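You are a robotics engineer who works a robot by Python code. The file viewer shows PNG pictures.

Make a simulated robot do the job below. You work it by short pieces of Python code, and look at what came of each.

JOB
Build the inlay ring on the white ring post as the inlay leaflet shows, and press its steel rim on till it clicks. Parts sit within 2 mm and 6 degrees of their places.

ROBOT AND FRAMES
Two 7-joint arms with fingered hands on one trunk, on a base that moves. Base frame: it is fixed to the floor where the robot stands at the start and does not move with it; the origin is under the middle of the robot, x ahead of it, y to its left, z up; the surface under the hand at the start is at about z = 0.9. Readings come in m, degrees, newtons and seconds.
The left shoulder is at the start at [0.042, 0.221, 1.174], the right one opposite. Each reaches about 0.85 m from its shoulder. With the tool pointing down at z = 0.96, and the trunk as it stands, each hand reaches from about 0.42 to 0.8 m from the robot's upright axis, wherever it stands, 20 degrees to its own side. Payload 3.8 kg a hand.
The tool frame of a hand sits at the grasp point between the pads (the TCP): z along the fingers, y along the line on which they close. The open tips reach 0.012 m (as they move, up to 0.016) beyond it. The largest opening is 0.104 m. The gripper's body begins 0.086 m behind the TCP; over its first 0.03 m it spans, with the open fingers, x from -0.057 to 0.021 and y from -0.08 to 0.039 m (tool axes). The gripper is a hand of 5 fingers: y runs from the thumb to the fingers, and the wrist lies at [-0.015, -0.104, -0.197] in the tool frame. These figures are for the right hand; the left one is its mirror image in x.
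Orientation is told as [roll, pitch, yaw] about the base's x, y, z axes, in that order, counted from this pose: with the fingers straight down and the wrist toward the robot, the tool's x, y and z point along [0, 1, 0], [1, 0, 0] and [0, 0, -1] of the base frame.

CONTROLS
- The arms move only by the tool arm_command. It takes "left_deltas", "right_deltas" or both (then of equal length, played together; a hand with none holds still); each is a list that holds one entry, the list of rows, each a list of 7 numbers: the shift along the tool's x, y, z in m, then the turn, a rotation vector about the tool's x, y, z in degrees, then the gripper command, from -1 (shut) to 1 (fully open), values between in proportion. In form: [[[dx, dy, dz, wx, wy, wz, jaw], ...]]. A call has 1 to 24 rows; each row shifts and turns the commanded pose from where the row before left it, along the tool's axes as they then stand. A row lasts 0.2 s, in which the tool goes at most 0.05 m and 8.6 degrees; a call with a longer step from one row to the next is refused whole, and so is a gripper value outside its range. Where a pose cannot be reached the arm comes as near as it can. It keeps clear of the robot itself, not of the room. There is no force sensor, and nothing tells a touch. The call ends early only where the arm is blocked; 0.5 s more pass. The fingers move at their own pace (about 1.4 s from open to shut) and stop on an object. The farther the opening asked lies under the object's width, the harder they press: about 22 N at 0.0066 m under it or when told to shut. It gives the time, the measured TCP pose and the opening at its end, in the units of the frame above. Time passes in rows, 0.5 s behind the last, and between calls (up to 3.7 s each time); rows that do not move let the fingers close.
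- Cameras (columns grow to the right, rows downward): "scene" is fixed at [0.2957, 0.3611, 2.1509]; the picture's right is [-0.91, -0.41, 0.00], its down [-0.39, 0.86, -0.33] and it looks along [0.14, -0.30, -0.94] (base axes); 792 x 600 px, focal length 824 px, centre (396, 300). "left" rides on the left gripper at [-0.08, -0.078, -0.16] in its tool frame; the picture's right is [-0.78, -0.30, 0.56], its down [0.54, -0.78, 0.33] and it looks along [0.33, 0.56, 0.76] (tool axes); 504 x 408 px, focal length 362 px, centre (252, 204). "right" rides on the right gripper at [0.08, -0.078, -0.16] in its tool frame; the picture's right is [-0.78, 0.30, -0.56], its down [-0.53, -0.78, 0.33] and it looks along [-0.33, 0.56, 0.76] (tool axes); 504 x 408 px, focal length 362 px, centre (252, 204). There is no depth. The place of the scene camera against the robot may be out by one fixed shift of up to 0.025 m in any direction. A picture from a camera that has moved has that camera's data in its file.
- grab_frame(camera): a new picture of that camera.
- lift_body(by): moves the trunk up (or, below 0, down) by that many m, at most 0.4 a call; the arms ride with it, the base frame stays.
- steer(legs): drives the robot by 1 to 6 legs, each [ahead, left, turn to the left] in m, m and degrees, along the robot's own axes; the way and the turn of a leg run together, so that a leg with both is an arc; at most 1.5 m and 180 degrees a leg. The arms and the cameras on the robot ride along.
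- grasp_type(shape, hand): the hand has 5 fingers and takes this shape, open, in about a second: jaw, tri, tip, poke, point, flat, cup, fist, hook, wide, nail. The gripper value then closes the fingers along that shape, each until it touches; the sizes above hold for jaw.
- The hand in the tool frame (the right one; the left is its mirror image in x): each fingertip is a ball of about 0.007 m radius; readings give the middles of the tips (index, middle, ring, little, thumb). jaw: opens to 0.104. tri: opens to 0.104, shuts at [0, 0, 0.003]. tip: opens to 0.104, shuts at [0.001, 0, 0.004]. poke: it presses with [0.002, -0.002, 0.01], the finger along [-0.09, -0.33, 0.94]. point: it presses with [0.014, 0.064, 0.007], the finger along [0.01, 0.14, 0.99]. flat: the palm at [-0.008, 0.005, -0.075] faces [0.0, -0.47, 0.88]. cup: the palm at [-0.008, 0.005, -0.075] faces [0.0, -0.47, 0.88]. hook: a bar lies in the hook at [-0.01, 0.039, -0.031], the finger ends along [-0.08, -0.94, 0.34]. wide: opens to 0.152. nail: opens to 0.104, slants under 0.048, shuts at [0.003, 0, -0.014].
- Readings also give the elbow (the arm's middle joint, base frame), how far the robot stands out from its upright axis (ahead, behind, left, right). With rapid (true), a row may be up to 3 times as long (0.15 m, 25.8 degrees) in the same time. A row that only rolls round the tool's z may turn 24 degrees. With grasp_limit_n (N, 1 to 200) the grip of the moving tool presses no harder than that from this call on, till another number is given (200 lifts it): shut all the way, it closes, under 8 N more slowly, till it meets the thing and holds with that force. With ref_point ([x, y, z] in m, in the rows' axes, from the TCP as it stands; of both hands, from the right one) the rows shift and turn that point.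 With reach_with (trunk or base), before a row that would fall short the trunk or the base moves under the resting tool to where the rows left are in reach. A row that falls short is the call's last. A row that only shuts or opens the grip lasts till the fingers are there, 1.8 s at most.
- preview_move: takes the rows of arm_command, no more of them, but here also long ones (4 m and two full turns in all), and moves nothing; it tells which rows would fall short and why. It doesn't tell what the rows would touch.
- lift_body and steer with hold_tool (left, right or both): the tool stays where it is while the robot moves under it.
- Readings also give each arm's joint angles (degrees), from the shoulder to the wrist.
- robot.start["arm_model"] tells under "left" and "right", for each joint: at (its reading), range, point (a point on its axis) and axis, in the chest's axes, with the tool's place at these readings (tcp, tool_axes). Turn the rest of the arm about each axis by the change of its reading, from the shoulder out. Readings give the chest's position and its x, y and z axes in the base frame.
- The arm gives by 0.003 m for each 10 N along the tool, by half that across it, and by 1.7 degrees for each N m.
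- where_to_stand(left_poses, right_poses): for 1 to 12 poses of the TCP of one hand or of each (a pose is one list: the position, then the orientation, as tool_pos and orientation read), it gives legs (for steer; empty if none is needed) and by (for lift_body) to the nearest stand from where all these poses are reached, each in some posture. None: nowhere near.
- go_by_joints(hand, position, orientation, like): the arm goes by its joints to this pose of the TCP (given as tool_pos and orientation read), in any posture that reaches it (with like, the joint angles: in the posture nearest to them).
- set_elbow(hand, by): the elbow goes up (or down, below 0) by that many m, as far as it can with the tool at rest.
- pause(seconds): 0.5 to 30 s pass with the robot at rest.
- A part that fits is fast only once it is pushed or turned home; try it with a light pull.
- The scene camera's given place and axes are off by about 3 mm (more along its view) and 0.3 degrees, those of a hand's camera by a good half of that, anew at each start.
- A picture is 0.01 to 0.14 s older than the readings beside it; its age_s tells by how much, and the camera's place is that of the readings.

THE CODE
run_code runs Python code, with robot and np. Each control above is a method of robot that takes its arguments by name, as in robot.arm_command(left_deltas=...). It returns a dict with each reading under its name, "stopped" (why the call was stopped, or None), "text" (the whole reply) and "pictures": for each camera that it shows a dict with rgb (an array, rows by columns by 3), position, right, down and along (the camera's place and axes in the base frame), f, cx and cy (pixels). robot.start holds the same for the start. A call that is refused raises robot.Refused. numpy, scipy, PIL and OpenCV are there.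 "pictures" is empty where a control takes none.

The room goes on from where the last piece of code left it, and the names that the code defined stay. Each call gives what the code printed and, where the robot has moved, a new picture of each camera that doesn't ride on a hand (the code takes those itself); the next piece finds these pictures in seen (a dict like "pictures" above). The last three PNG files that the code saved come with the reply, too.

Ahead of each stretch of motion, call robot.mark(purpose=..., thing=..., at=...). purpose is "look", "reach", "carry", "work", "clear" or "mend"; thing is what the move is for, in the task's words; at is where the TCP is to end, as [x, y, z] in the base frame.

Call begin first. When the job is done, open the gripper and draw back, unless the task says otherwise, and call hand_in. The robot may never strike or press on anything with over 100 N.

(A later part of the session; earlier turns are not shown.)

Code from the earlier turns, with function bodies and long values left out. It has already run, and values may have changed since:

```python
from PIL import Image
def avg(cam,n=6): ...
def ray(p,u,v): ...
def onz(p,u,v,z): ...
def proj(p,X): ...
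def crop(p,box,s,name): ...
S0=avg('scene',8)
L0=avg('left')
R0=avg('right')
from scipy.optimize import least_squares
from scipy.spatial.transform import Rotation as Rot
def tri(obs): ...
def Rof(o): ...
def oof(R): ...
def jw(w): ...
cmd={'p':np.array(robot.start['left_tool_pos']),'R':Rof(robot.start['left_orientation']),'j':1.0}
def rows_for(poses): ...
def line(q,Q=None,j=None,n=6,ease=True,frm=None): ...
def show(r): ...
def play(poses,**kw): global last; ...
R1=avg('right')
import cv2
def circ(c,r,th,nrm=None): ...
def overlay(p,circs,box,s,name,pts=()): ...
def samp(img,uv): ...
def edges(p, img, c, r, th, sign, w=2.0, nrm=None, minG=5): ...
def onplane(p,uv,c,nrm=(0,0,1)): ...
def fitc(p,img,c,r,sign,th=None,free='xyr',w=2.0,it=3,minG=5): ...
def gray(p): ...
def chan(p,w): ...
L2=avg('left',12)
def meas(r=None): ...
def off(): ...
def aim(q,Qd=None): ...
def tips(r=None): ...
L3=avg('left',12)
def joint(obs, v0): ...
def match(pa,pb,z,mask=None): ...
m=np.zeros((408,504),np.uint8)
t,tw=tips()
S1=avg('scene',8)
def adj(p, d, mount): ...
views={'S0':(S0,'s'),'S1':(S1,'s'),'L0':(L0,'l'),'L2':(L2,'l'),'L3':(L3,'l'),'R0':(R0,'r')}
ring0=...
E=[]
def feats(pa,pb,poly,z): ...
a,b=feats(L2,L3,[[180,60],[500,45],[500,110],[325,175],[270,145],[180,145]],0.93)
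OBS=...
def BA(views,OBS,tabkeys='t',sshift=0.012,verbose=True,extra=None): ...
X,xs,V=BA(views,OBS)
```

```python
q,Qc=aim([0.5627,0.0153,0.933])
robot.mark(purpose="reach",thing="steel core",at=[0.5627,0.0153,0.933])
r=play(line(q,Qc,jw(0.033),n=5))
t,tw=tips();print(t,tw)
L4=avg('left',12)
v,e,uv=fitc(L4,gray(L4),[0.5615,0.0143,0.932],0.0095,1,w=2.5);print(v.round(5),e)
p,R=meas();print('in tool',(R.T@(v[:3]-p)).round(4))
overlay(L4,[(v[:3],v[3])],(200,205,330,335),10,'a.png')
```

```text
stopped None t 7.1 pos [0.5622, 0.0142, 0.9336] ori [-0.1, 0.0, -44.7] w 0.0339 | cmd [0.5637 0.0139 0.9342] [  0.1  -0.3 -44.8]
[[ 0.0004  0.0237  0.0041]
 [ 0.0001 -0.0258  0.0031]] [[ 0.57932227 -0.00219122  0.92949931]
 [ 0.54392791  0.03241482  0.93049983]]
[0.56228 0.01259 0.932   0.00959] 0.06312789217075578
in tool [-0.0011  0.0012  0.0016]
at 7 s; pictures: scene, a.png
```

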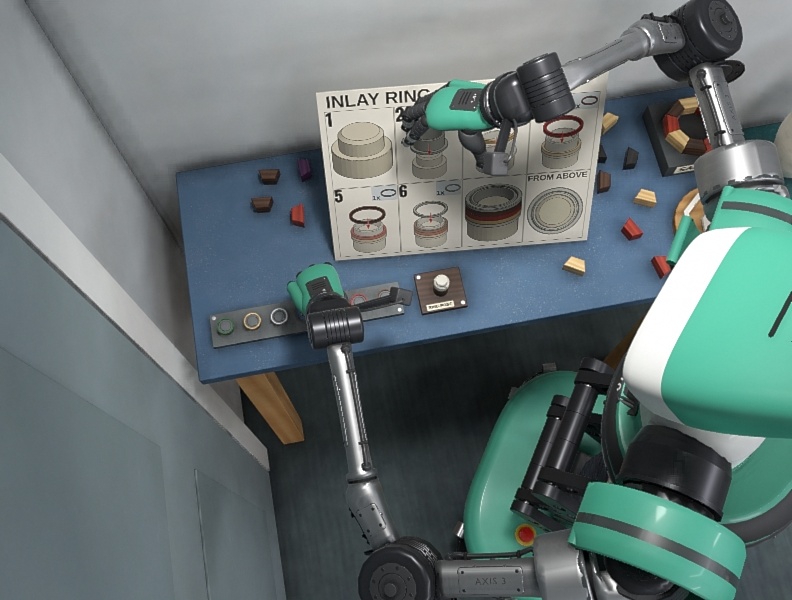

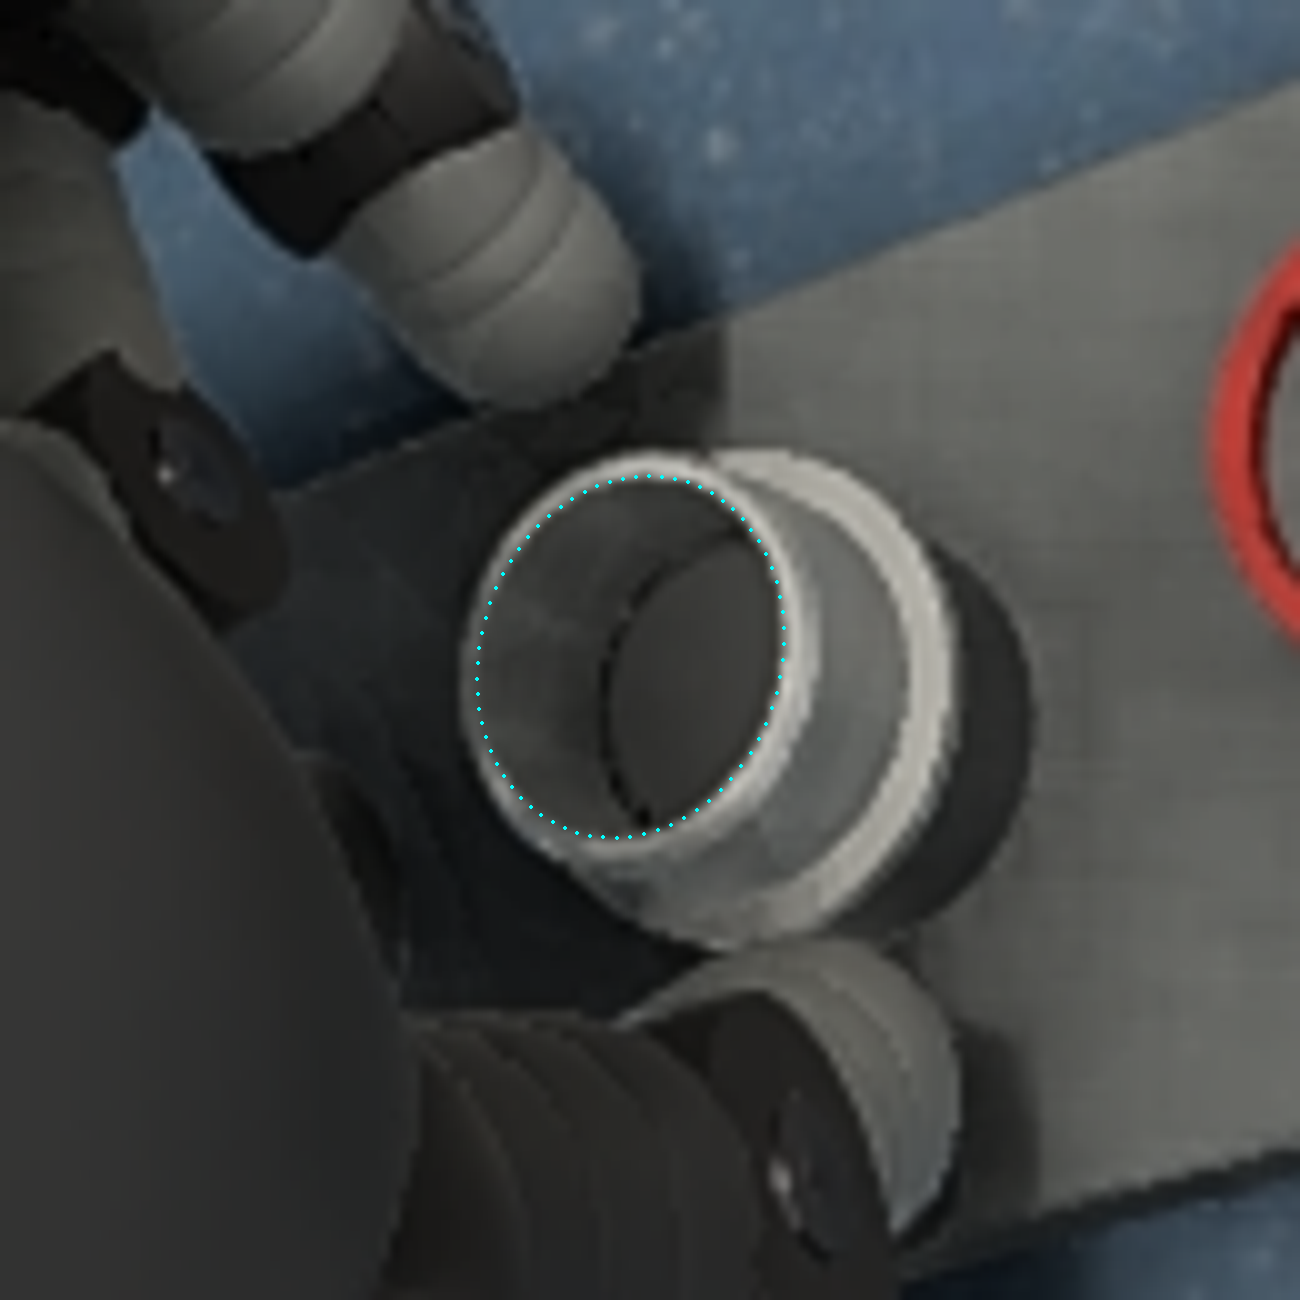

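```python
for n,px,ch in (('red',None,(1,-.5,-.5)),('brown',None,(1,0,-1))):
    vv,e,uv=fitc(L4,chan(L4,ch),[*ring0[n][0],0.922],0.0135,-1,w=4,minG=2);print(n,vv.round(5),e)
def track(pa,pb,f,z):
    def Hm(p):
        K=np.array([[p['f'],0,p['cx']-.5],[0,p['f'],p['cy']-.5],[0,0,1]]);R=np.array([p['right'],p['down'],p['along']])
        return K@np.c_[R[:,0],R[:,1],R@(np.array([0,0,z])-p['position'])]
    H=Hm(pa)@np.linalg.inv(Hm(pb))
    def hp(x):
        x=x.astype(np.float32);return x-cv2.GaussianBlur(x,(0,0),4)
    a=(hp(gray(pa))*2+128).clip(0,255).astype(np.uint8);b=(hp(cv2.warpPerspective(gray(pb).astype(np.float32),H,a.shape[::-1],flags=cv2.INTER_CUBIC))*2+128).clip(0,255).astype(np.uint8)
    f0=(f-.5).astype(np.float32)[:,None]
    g,st,er=cv2.calcOpticalFlowPyrLK(a,b,f0,None,winSize=(17,17),maxLevel=2)
    h,st2,_=cv2.calcOpticalFlowPyrLK(b,a,g,None,winSize=(17,17),maxLevel=2)
    ok=(st[:,0]==1)&(np.linalg.norm(h-f0,axis=2)[:,0]<0.15)
    return cv2.perspectiveTransform(g,np.linalg.inv(H))[:,0]+.5,ok
def corners(p,poly,n=60):
    m=np.zeros((408,504),np.uint8);cv2.fillPoly(m,[np.array(poly)],255)
    return cv2.goodFeaturesToTrack(gray(p).astype(np.float32),n,0.001,8,mask=m)[:,0]+.5
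fa=corners(L3,[[275,180],[310,175],[495,105],[470,160],[280,228]],30)
fb=corners(L3,[[235,40],[495,40],[495,85],[302,160]],40)
fc=corners(L3,[[155,70],[215,45],[250,130],[160,130]],12)
tr=[]
for f,z in ((fa,0.9),(fb,0.925),(fc,0.91)):
    g2,o2=track(L3,L2,f,z);g4,o4=track(L3,L4,f,z)
    for i in np.where(o2&o4)[0]: tr.append([g2[i],f[i],g4[i]])
nta=len(tr)
cc={}
for n,c,r0,sg,ch in (('red',[0.5258,-0.0105,0.922],0.0135,-1,(1,-.5,-.5)),('brown',[0.4903,-0.0352,0.922],0.0135,-1,(1,0,-1)),('core',[0.5617,0.0138,0.932],0.0095,1,(.3,.6,.1))):
    tr.append([proj(p,fitc(p,chan(p,ch),c,r0,sg,w=3 if p is L4 else 2,minG=2)[0][:3]) for p in (L2,L3,L4)])
tr=np.array(tr);print(tr.shape)
ps=[L2,L3,L4]
X0=np.array([tri([(p,*t[i]) for i,p in enumerate(ps)])[0] for t in tr])
sig=np.tile([0.0007]*3+[0.003]*3,3)
def f(x):
    X=x[18:].reshape(-1,3)
    return np.r_[np.concatenate([((proj(adj(p,x[6*i:6*i+6],0),X)-tr[:,i])/0.15).ravel() for i,p in enumerate(ps)]),x[:18]/sig]
s=least_squares(f,np.r_[np.zeros(18),X0.ravel()],x_scale=1e-3,loss='soft_l1')
print(s.cost,len(s.fun));X=s.x[18:].reshape(-1,3);print(X[-3:].round(4),np.linalg.norm(X[-3]-X[-2]),np.median(X[:15,2]))
for i,p in enumerate(ps):
    q=adj(p,s.x[6*i:6*i+6],0);B=np.array([p['right'],p['down'],p['along']]).T
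    print('cam shift',((q['position']-p['position'])*1000).round(2),'rot',np.degrees(B@s.x[6*i+3:6*i+6]).round(2))
```

```text
red [ 0.52611 -0.01239  0.922    0.01361] 0.07489941853699832
brown [ 0.49028 -0.0373   0.922    0.01353] 0.04974511041251249
(41, 3, 2)
22.033470056677483 264
[[ 0.5248 -0.0106  0.9248]
 [ 0.4898 -0.0352  0.9243]
 [ 0.56    0.0138  0.935 ]] 0.042759798403523216 0.9010124895869588
cam shift [-0.04 -0.21 -0.17] rot [-0.03 -0.   -0.02]
cam shift [-0.3  -0.58  0.59] rot [ 0.   -0.03  0.02]
cam shift [ 0.22  1.27 -0.51] rot [0.01 0.04 0.  ]
at 7 s; pictures: none, as the robot has not moved
```

```python
R4=avg('right',12)
crop(R4,(0,60,130,260),7,'a.png')
def ortho(p,z,box=(0.47,0.66,-0.10,0.07),res=0.0002):
    xs_=np.arange(box[0],box[1],res);ys=np.arange(box[3],box[2],-res)
    XX,YY=np.meshgrid(xs_,ys);uv=proj(p,np.stack([XX,YY,np.full_like(XX,z)],-1))
    return cv2.remap(p['rgb'],(uv[...,0]-.5).astype(np.float32),(uv[...,1]-.5).astype(np.float32),cv2.INTER_CUBIC)
o=np.hstack([ortho(R0,0.9),ortho(L2,0.9)]);Image.fromarray((o*1.6).clip(0,255).astype(np.uint8)).save('b.png')
print(proj(R4,tw),R4['position'],R0['position'],R1['position'])
```

```text
[[ 17.8834987  126.51646472]
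 [-43.53331681 128.45134381]] [ 0.3828 -0.1069  1.3192] [ 0.3824 -0.1068  1.3195] [ 0.3827 -0.1068  1.3193]
at 7 s; pictures: a.png, b.png
```

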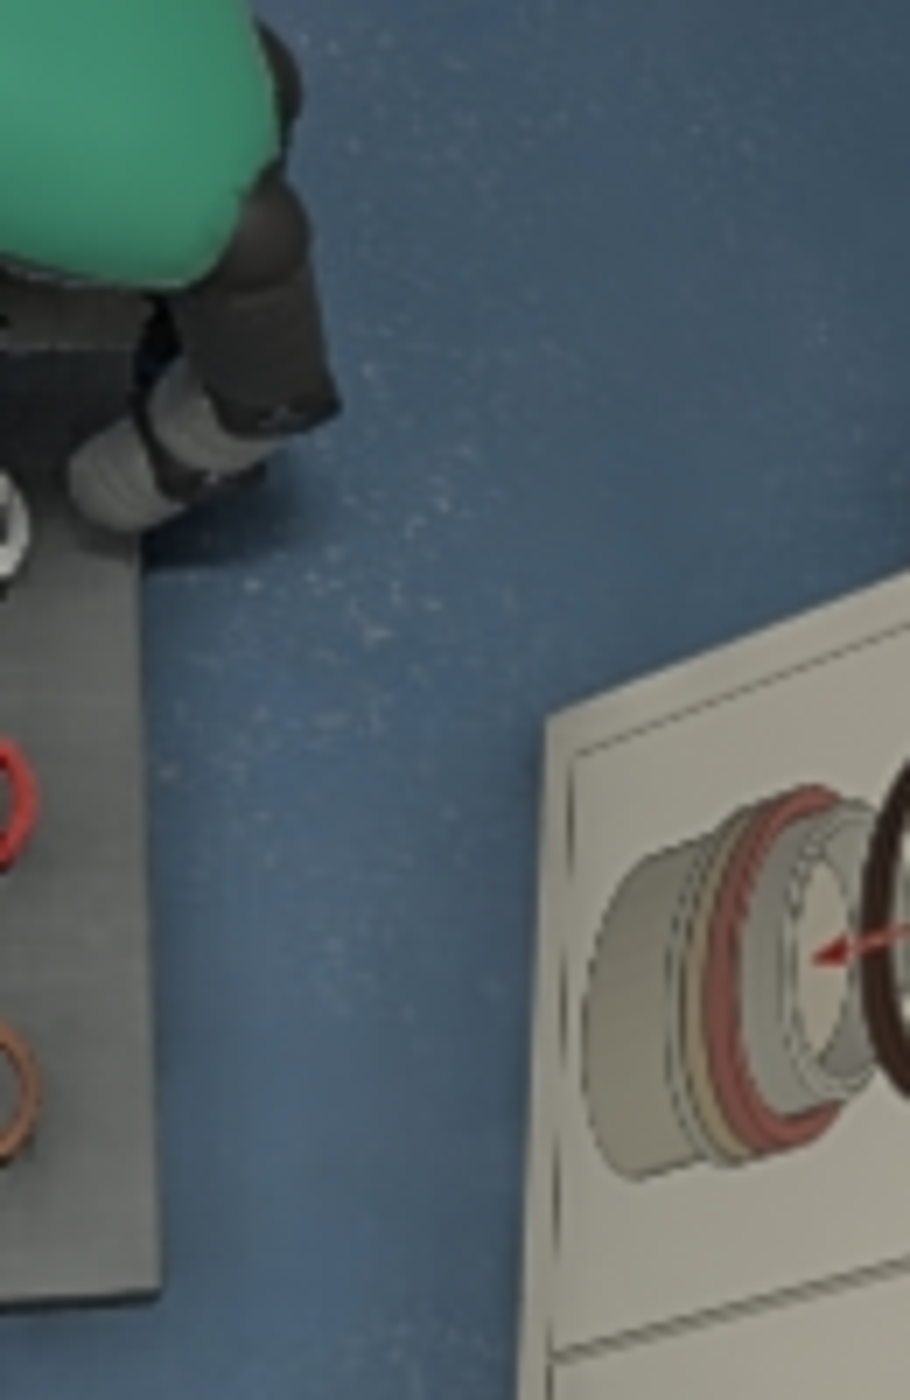

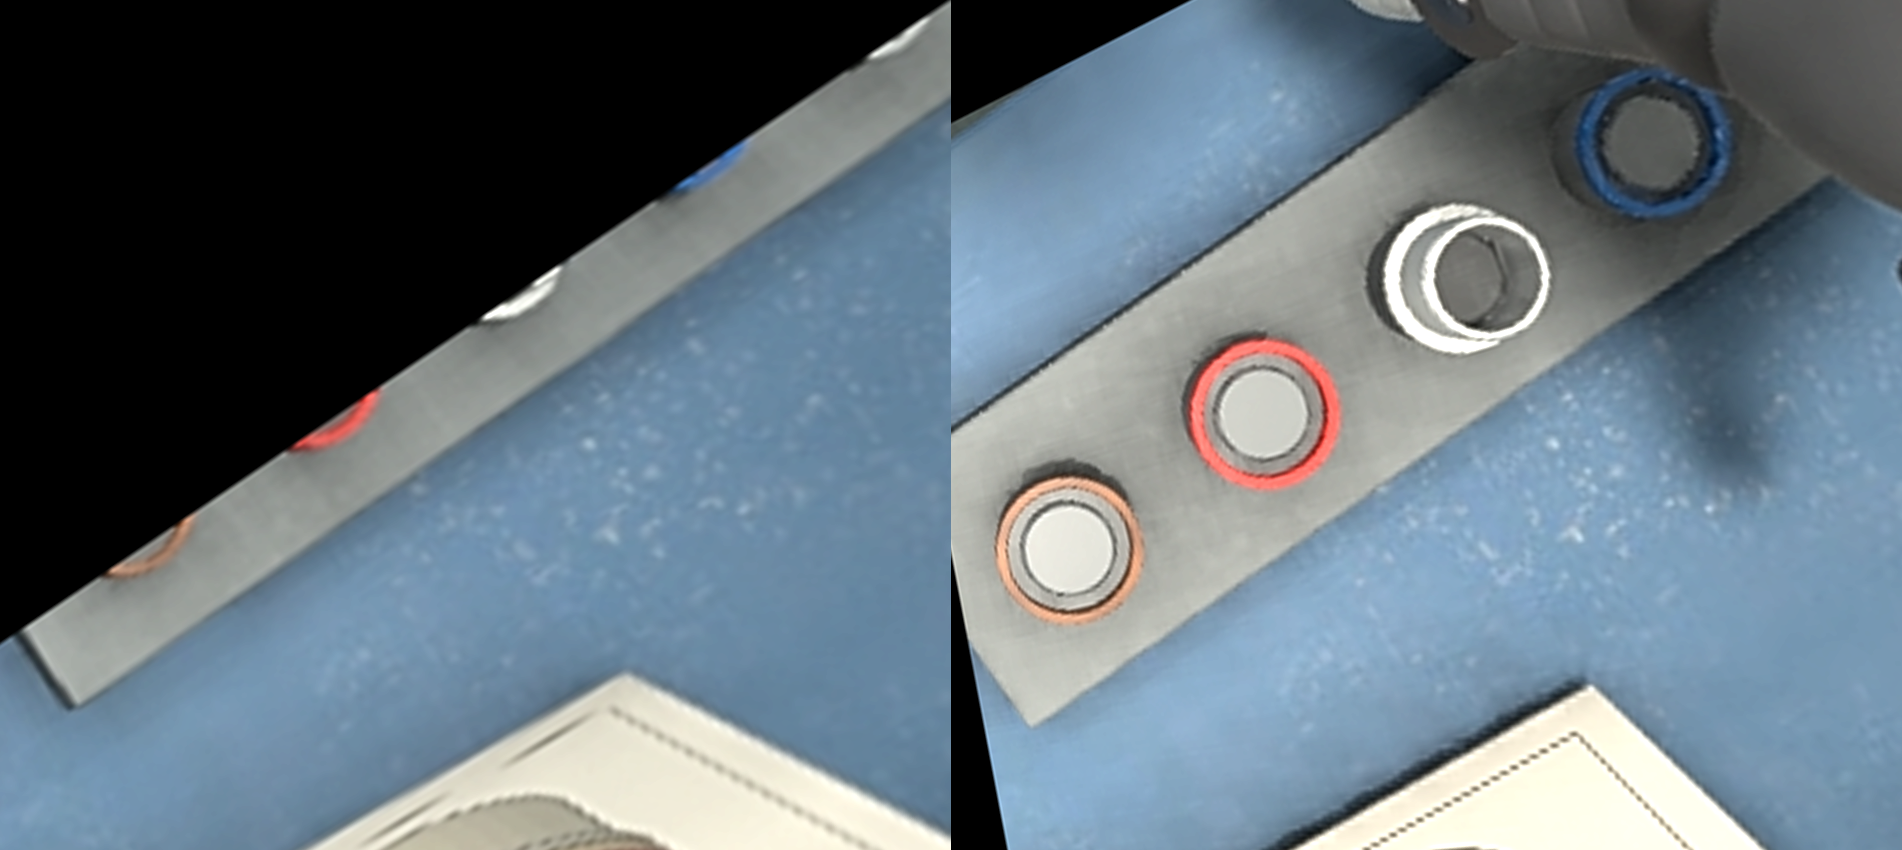

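```python
views={'S0':(S0,'s'),'L0':(L0,'l'),'L2':(L2,'l'),'L3':(L3,'l'),'L4':(L4,'l'),'R4':(R4,'r'),'R0':(R0,'r')}
OB=[o for o in OBS if not o[0][1].isdigit() and not(o[0] in('red','brown') and o[1][0]=='L')]
for j,n in enumerate(('red','brown','core')):
    for i,vn in enumerate(('L2','L3','L4')): OB.append((n,vn,tr[nta+j,i],0.12))
OB+=[('leafBL','R4',(78.0,162.4),.5),('trayBR','R4',(22.9,244.5),.4),('index','R4',(17.2,129.0),.6),('index','L4',(252.2,234.0),.7)]
for i in range(nta):
    nm=('t%d' if abs(X[i,2]-0.901)<0.003 and tr[i,1,1]>100 and tr[i,1,0]>270 and tr[i,1,1]>165-(tr[i,1,0]-300)*0.35 else 'f%d')%i
    for k,vn in enumerate(('L2','L3','L4')): OB.append((nm,vn,tr[i,k],0.2))
# table speckles between right and left views
fr=corners(R4,[[28,143],[75,115],[72,165],[70,200],[28,200]],22)
tp=dict(L2);tp['position']=L2['position']+[-0.0028,0.002,0]
g,ok=track(R4,tp,fr,0.9);g0,ok0=track(R4,R0,fr,0.9);g4,ok4=track(R4,dict(L4,position=L4['position']+[-0.0028,0.0035,0]),fr,0.9)
print(ok.sum(),ok4.sum())
for i in np.where(ok&ok0)[0]:
    OB+=[('t%d'%(100+i),'R4',fr[i],.25),('t%d'%(100+i),'L2',g[i],.35),('t%d'%(100+i),'R0',g0[i],.25)]
    if ok4[i]: OB.append(('t%d'%(100+i),'L4',g4[i],.35))
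def BA(views,OBS,sshift=0.010):
    names=sorted({o[0] for o in OBS});vn=[v for v in views if any(o[1]==v for o in OBS)]
    X0=np.array([tri([(views[o[1]][0],*o[2]) for o in OBS if o[0]==n])[0] for n in names])
    cams='slr';nv=len(vn)
    sig=np.r_[[sshift]*3,[0.003]*3,[0.0012]*3,[0.002]*3,[0.0012]*3,[0.002]*3,np.tile([0.0007]*3+[0.0006]*3,nv)]
    def vw(x): return {v:adj(views[v][0],x[6*cams.index(views[v][1]):][:6]+x[18+6*i:24+6*i],None) for i,v in enumerate(vn)}
    G={v:([names.index(o[0]) for o in OBS if o[1]==v],np.array([o[2] for o in OBS if o[1]==v],float),np.array([o[3] for o in OBS if o[1]==v])) for v in vn}
    ir=[names.index(k) for k in ('green','tan','red','brown') if k in names];it=[i for i,k in enumerate(names) if k[0]=='t' and k[1].isdigit()]
    def f(x):
        V=vw(x);X=x[len(sig):].reshape(-1,3)
        r=[((proj(V[v],X[G[v][0]])-G[v][1])/G[v][2][:,None]).ravel() for v in vn]
        return np.r_[np.concatenate(r),x[:len(sig)]/sig,(X[ir,2]-X[ir,2].mean())/0.0004,(X[it,2]-X[it,2].mean())/0.0002]
    s=least_squares(f,np.r_[np.zeros(len(sig)),X0.ravel()],x_scale=1e-3,loss='soft_l1',f_scale=2,max_nfev=60)
    C=np.linalg.pinv(s.jac.T@s.jac);sd=np.sqrt(np.diag(C))
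    X=dict(zip(names,s.x[len(sig):].reshape(-1,3)));SD=dict(zip(names,sd[len(sig):].reshape(-1,3)))
    print('cost',s.cost,len(s.fun));print('cams',(s.x[:18].reshape(3,6)*1000).round(1));print('views',dict(zip(vn,(s.x[18:len(sig)].reshape(-1,6)[:,:3]*1000).round(1).tolist())))
    for n in names:
        if not n[1].isdigit(): print(n,X[n].round(4),(SD[n]*1000).round(1))
    print('table',np.mean([X[names[i]][2] for i in it]),len(it))
    if 'index' in names:
        i,j=len(sig)+3*names.index('index')+2,len(sig)+3*names.index('core')+2;print('core-index z',s.x[j]-s.x[i],np.sqrt(C[i,i]+C[j,j]-2*C[i,j]))
    return X,s.x,vw(s.x)
XB,xs,V=BA(views,OB)
print('core rel index, tool',R.T@(XB['core']-XB['index']))
```

```text
6 5
cost 28.249860955250604 432
cams [[  1.4   0.5 -12.4   0.3   0.4   2.3]
 [ -0.2   1.2   0.7  -2.3   0.5   1.5]
 [  0.3  -1.2  -0.1   1.2   0.2   1.2]]
views {'S0': [0.0, 0.0, -0.1], 'L0': [0.2, 1.0, -0.1], 'L2': [0.0, -0.6, 0.2], 'L3': [-0.0, -0.9, -0.4], 'L4': [-0.3, 1.1, 0.5], 'R4': [-0.0, -0.2, -0.0], 'R0': [0.1, -0.2, -0.0]}
brown [ 0.4902 -0.0339  0.9231] [1.  1.  1.7]
core [0.5607 0.0151 0.9336] [1.3 0.9 1.8]
green [0.7009 0.1135 0.9232] [1.7 1.1 1.7]
index [ 0.5792 -0.0019  0.9286] [1.7 1.  2.3]
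leafBL [ 0.5946 -0.0643  0.9046] [1.4 1.1 2. ]
leafTL [ 0.6675 -0.1959  1.164 ] [2.2 1.6 1.5]
pscrew [ 0.4573 -0.0911  0.91  ] [1.  1.1 2.4]
red [ 0.5254 -0.0094  0.9233] [1.1 1.  1.7]
tan [0.6659 0.0888 0.9232] [1.6 1.  1.8]
trayBR [ 0.4852 -0.0711  0.9081] [1.  1.1 1.9]
trayFL [0.7059 0.1498 0.9099] [1.7 1.1 1.8]
tscrew [0.7261 0.1077 0.9151] [2.3 1.2 3.8]
table 0.8995797384622816 22
core-index z 0.0049521769008625816 0.001696698664893808
core rel index, tool [-0.00090192 -0.02511368 -0.00495061]
at 7 s; pictures: none, as the robot has not moved
```

```python
def rel(dt=(0,0,0),dw=(0,0,0)): return cmd['p']+cmd['R']@np.array(dt)+np.array(dw)
q=rel((-0.0007,0,0),(0,0,0.0012))
r=play([(q,cmd['R'],cmd['j']),(q,cmd['R'],-1.0)],grasp_limit_n=8)
t,tw=tips();print(t,tw)
L5=avg('left',12)
v,e,uv=fitc(L5,gray(L5),[0.5615,0.0138,0.9336],0.0094,1,w=3);print(v.round(5),e)
p,R=meas();print('in tool',(R.T@(v[:3]-p)).round(4))
overlay(L5,[(v[:3],v[3])],(200,205,330,335),10,'a.png')
```

```text
stopped None t 8.8 pos [0.5628, 0.0138, 0.9341] ori [-0.1, 0.0, -44.7] w 0.0163 | cmd [0.5632 0.0134 0.9354] [  0.1  -0.3 -44.8]
[[-0.0017  0.016   0.0036]
 [ 0.0002 -0.016   0.0036]] [[0.5729726  0.00133286 0.93050297]
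 [0.55156347 0.02519201 0.93049966]]
[0.5634  0.01225 0.9336  0.00956] 0.13521720779617186
in tool [-0.0007  0.0015  0.0005]
at 9 s; pictures: scene, a.png
```

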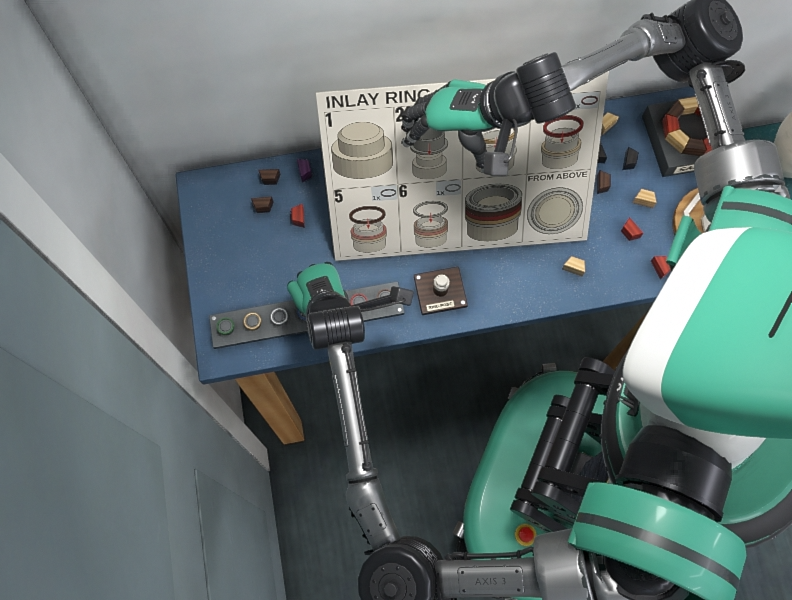

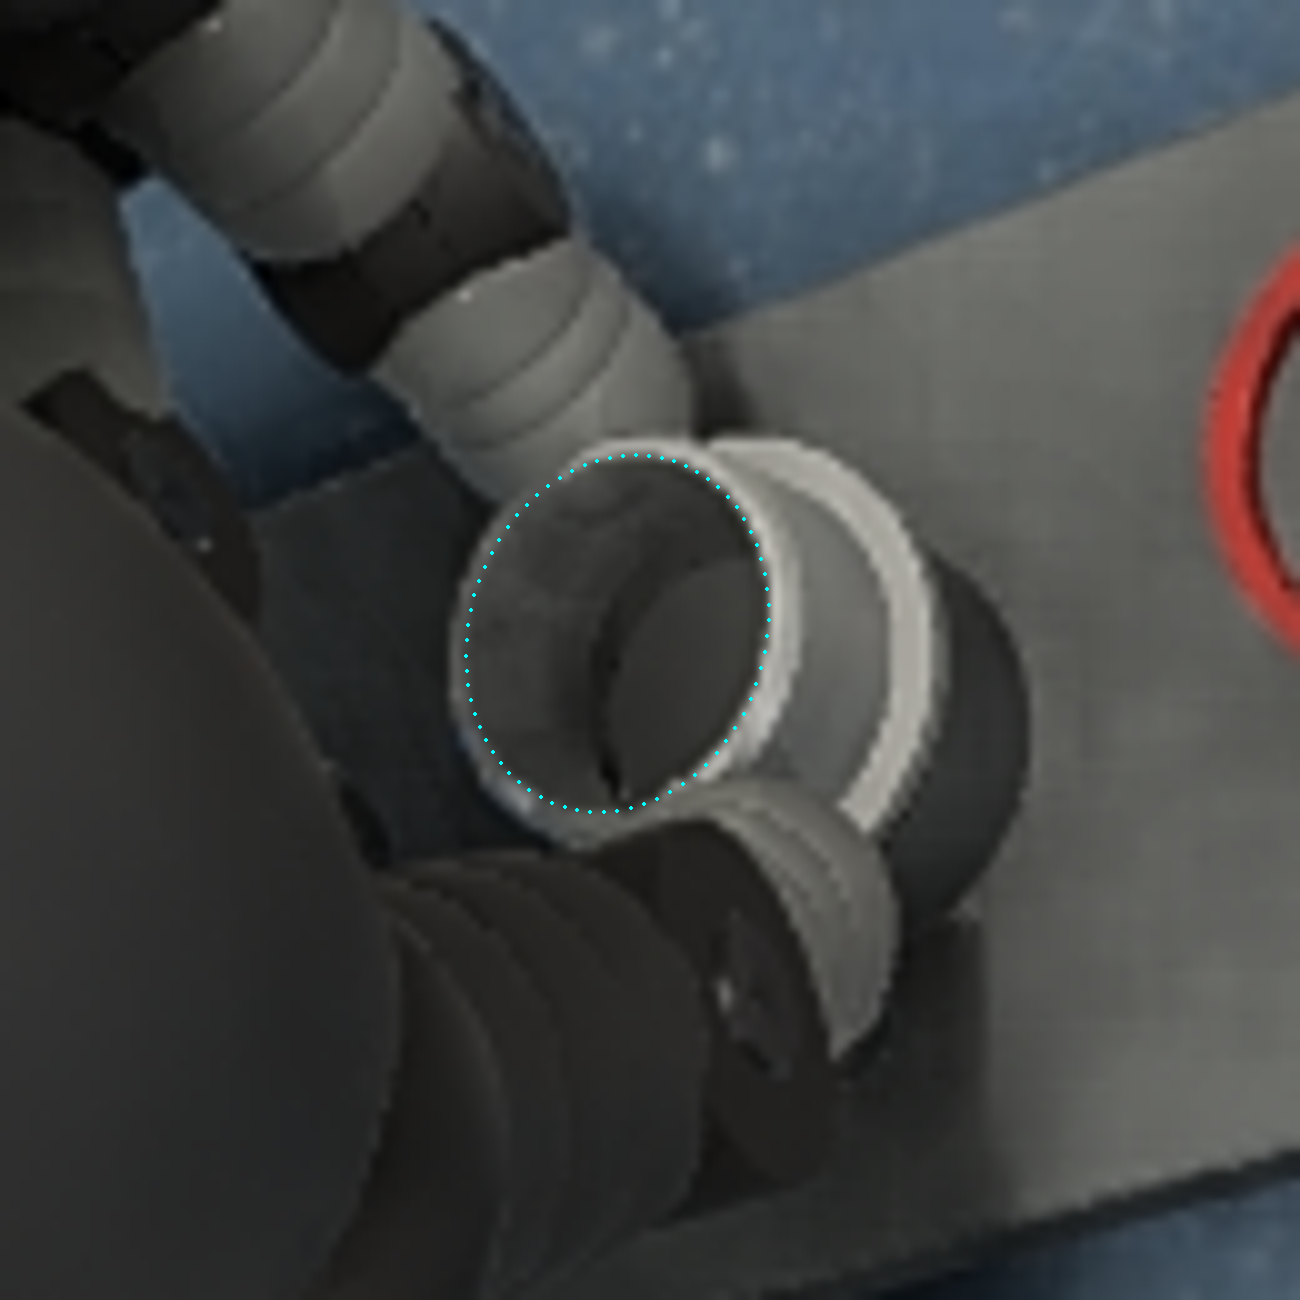

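```python
Sv=V['S0']
a=onz(Sv,325+1028/11,245+356/11,0.910);b=onz(Sv,325+1518/11,245+631/11,0.910);c=(a+b)/2;print(a,b,c)
d=ray(Sv,325+1287/11,245+385/11);tt=((c-Sv['position'])[:2]@d[:2])/(d[:2]@d[:2]);top=Sv['position']+tt*d;print('top',top)
print(proj(V['R4'],top),proj(V['R4'],top-[0,0,0.008]))
overlay(V['R4'],[(top,0.008),(top-[0,0,0.008],0.0128),(c,0.0128)],(0,260,60,370),10,'a.png')
```

```text
[ 0.4574371 -0.0912173  0.91     ] [ 0.37466421 -0.08100639  0.91      ] [ 0.41605066 -0.08611185  0.91      ]
top [ 0.41610578 -0.08609674  0.9543804 ]
[-10.19243314 311.83292609] [-10.24452377 312.88482803]
at 9 s; pictures: a.png
```

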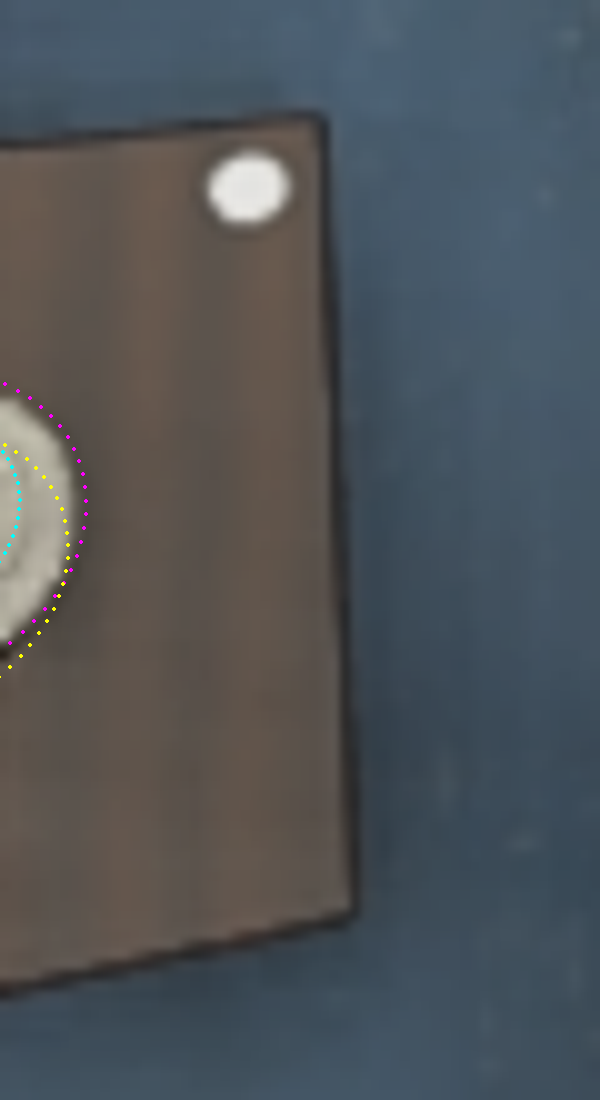

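```python
from scipy.interpolate import PchipInterpolator
def path(wps,ks,j=None,Qe=None):
    # wps: waypoints, ks: row index at which each is reached
    P_=np.vstack([cmd['p']]+[np.array(w,float) for w in wps]);k=np.r_[0,ks]
    f=PchipInterpolator(np.r_[-1,k,k[-1]+1],np.vstack([P_[0],P_,P_[-1]]),axis=0)
    R=cmd['R'];rv=np.zeros(3) if Qe is None else Rot.from_matrix(R.T@Qe).as_rotvec()
    js=np.full(k[-1]+1,cmd['j']) if j is None else np.interp(np.arange(k[-1]+1),k,[cmd['j']]+list(j))
    return [(f(i),R@Rot.from_rotvec(rv*i/k[-1]).as_matrix(),js[i]) for i in range(1,k[-1]+1)]
robot.mark(purpose="carry",thing="steel core",at=[0.416,-0.086,0.96])
p0=cmd['p'].copy()
r=play(path([p0+[0,0,0.014],[0.535,-0.006,0.982],[0.468,-0.050,0.995]],[3,6,10]))
print(tips(),r['left_joint angles'],r['left_elbow'])
L6=avg('left',12)
crop(L6,(0,0,504,408),3,'a.png')
crop(L6,(220,215,420,335),8,'b.png')
```

```text
stopped None t 11.2 pos [0.4666, -0.0497, 0.9944] ori [-0.1, 0.0, -44.7] w 0.0162 | cmd [ 0.468 -0.05   0.995] [  0.1  -0.3 -44.8]
(array([[-0.0017,  0.016 ,  0.0036],
       [ 0.0002, -0.016 ,  0.0036]]), array([[ 0.4767726 , -0.06216714,  0.99080297],
       [ 0.45536347, -0.03830799,  0.99079966]])) [78.4, 28.3, -68.5, 109.8, 59.4, -75.3, 31.8] [0.303, 0.3343, 1.0984]
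at 11 s; pictures: scene, a.png, b.png
```

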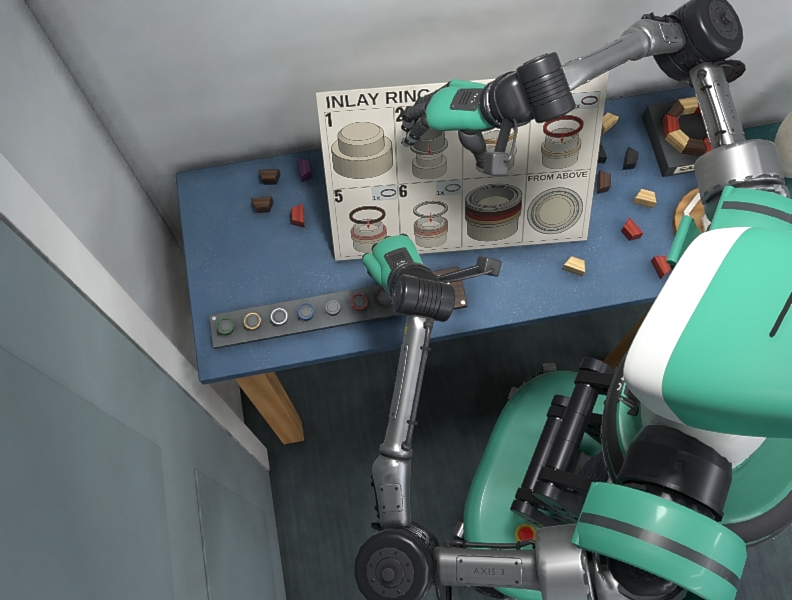

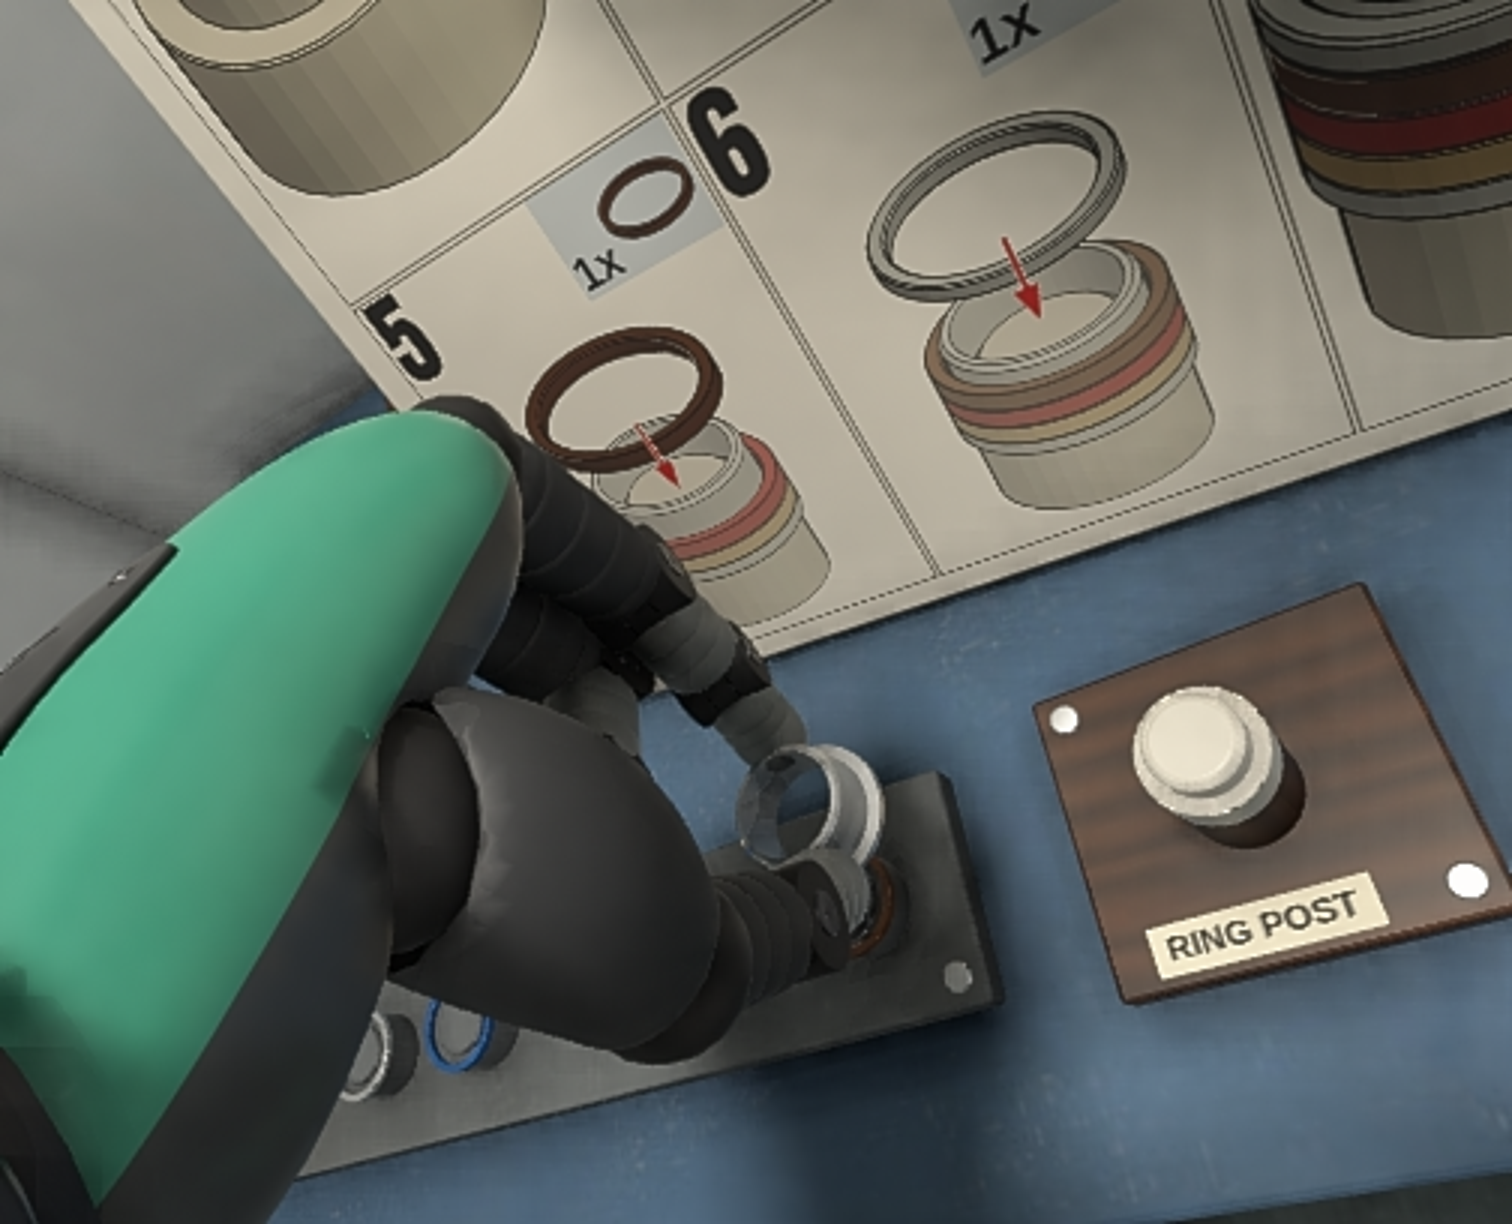

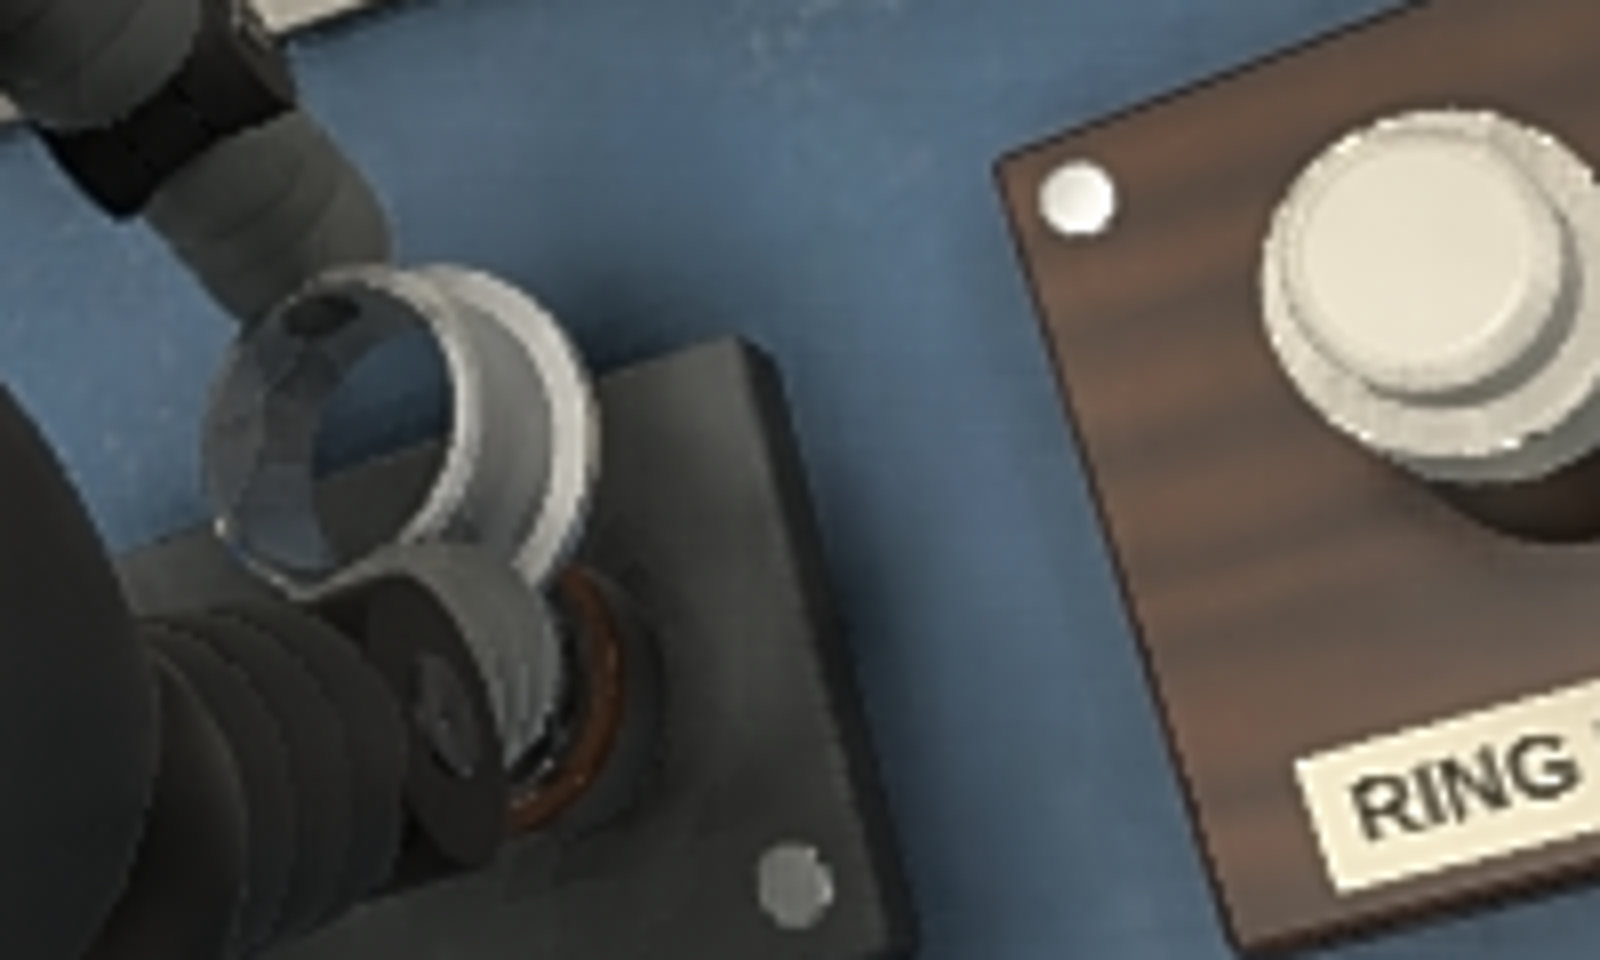

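```python
ML=xs[6:12].copy()
def cal(p): return adj(p,ML,0)
C6=cal(L6)
print('post top',tri([(C6,396.5,246.3),(Sv,325+1287/11,245+385/11)]))
print('screw',onz(C6,220+1078/8,215+198/8,0.910),XB['pscrew'],onz(C6,1468/3,881/3,0.910),b)
for z in (0.944,0.946,0.948):
    v,e,uv=fitc(C6,chan(C6,(.3,.6,.1)),onz(C6,402.3,250.3,z),0.0125,-1,w=2);print(v.round(5),e)
overlay(C6,[(v[:3],v[3])],(365,215,445,295),14,'a.png')
crop(L6,(230,235,310,305),16,'b.png')
```

```text
post top (array([ 0.41639115, -0.08706317,  0.9518803 ]), [array([0. , 0.1]), array([-0. , -0.1])])
screw [ 0.45742687 -0.09179598  0.91      ] [ 0.45728125 -0.09112187  0.91000374] [ 0.37416435 -0.08118761  0.91      ] [ 0.37466421 -0.08100639  0.91      ]
[ 0.41637 -0.08693  0.944    0.01233] 0.11343847290561658
[ 0.41579 -0.08659  0.946    0.01222] 0.11203999339233266
[ 0.41521 -0.08626  0.948    0.0121 ] 0.11114717940246341
at 11 s; pictures: a.png, b.png
```

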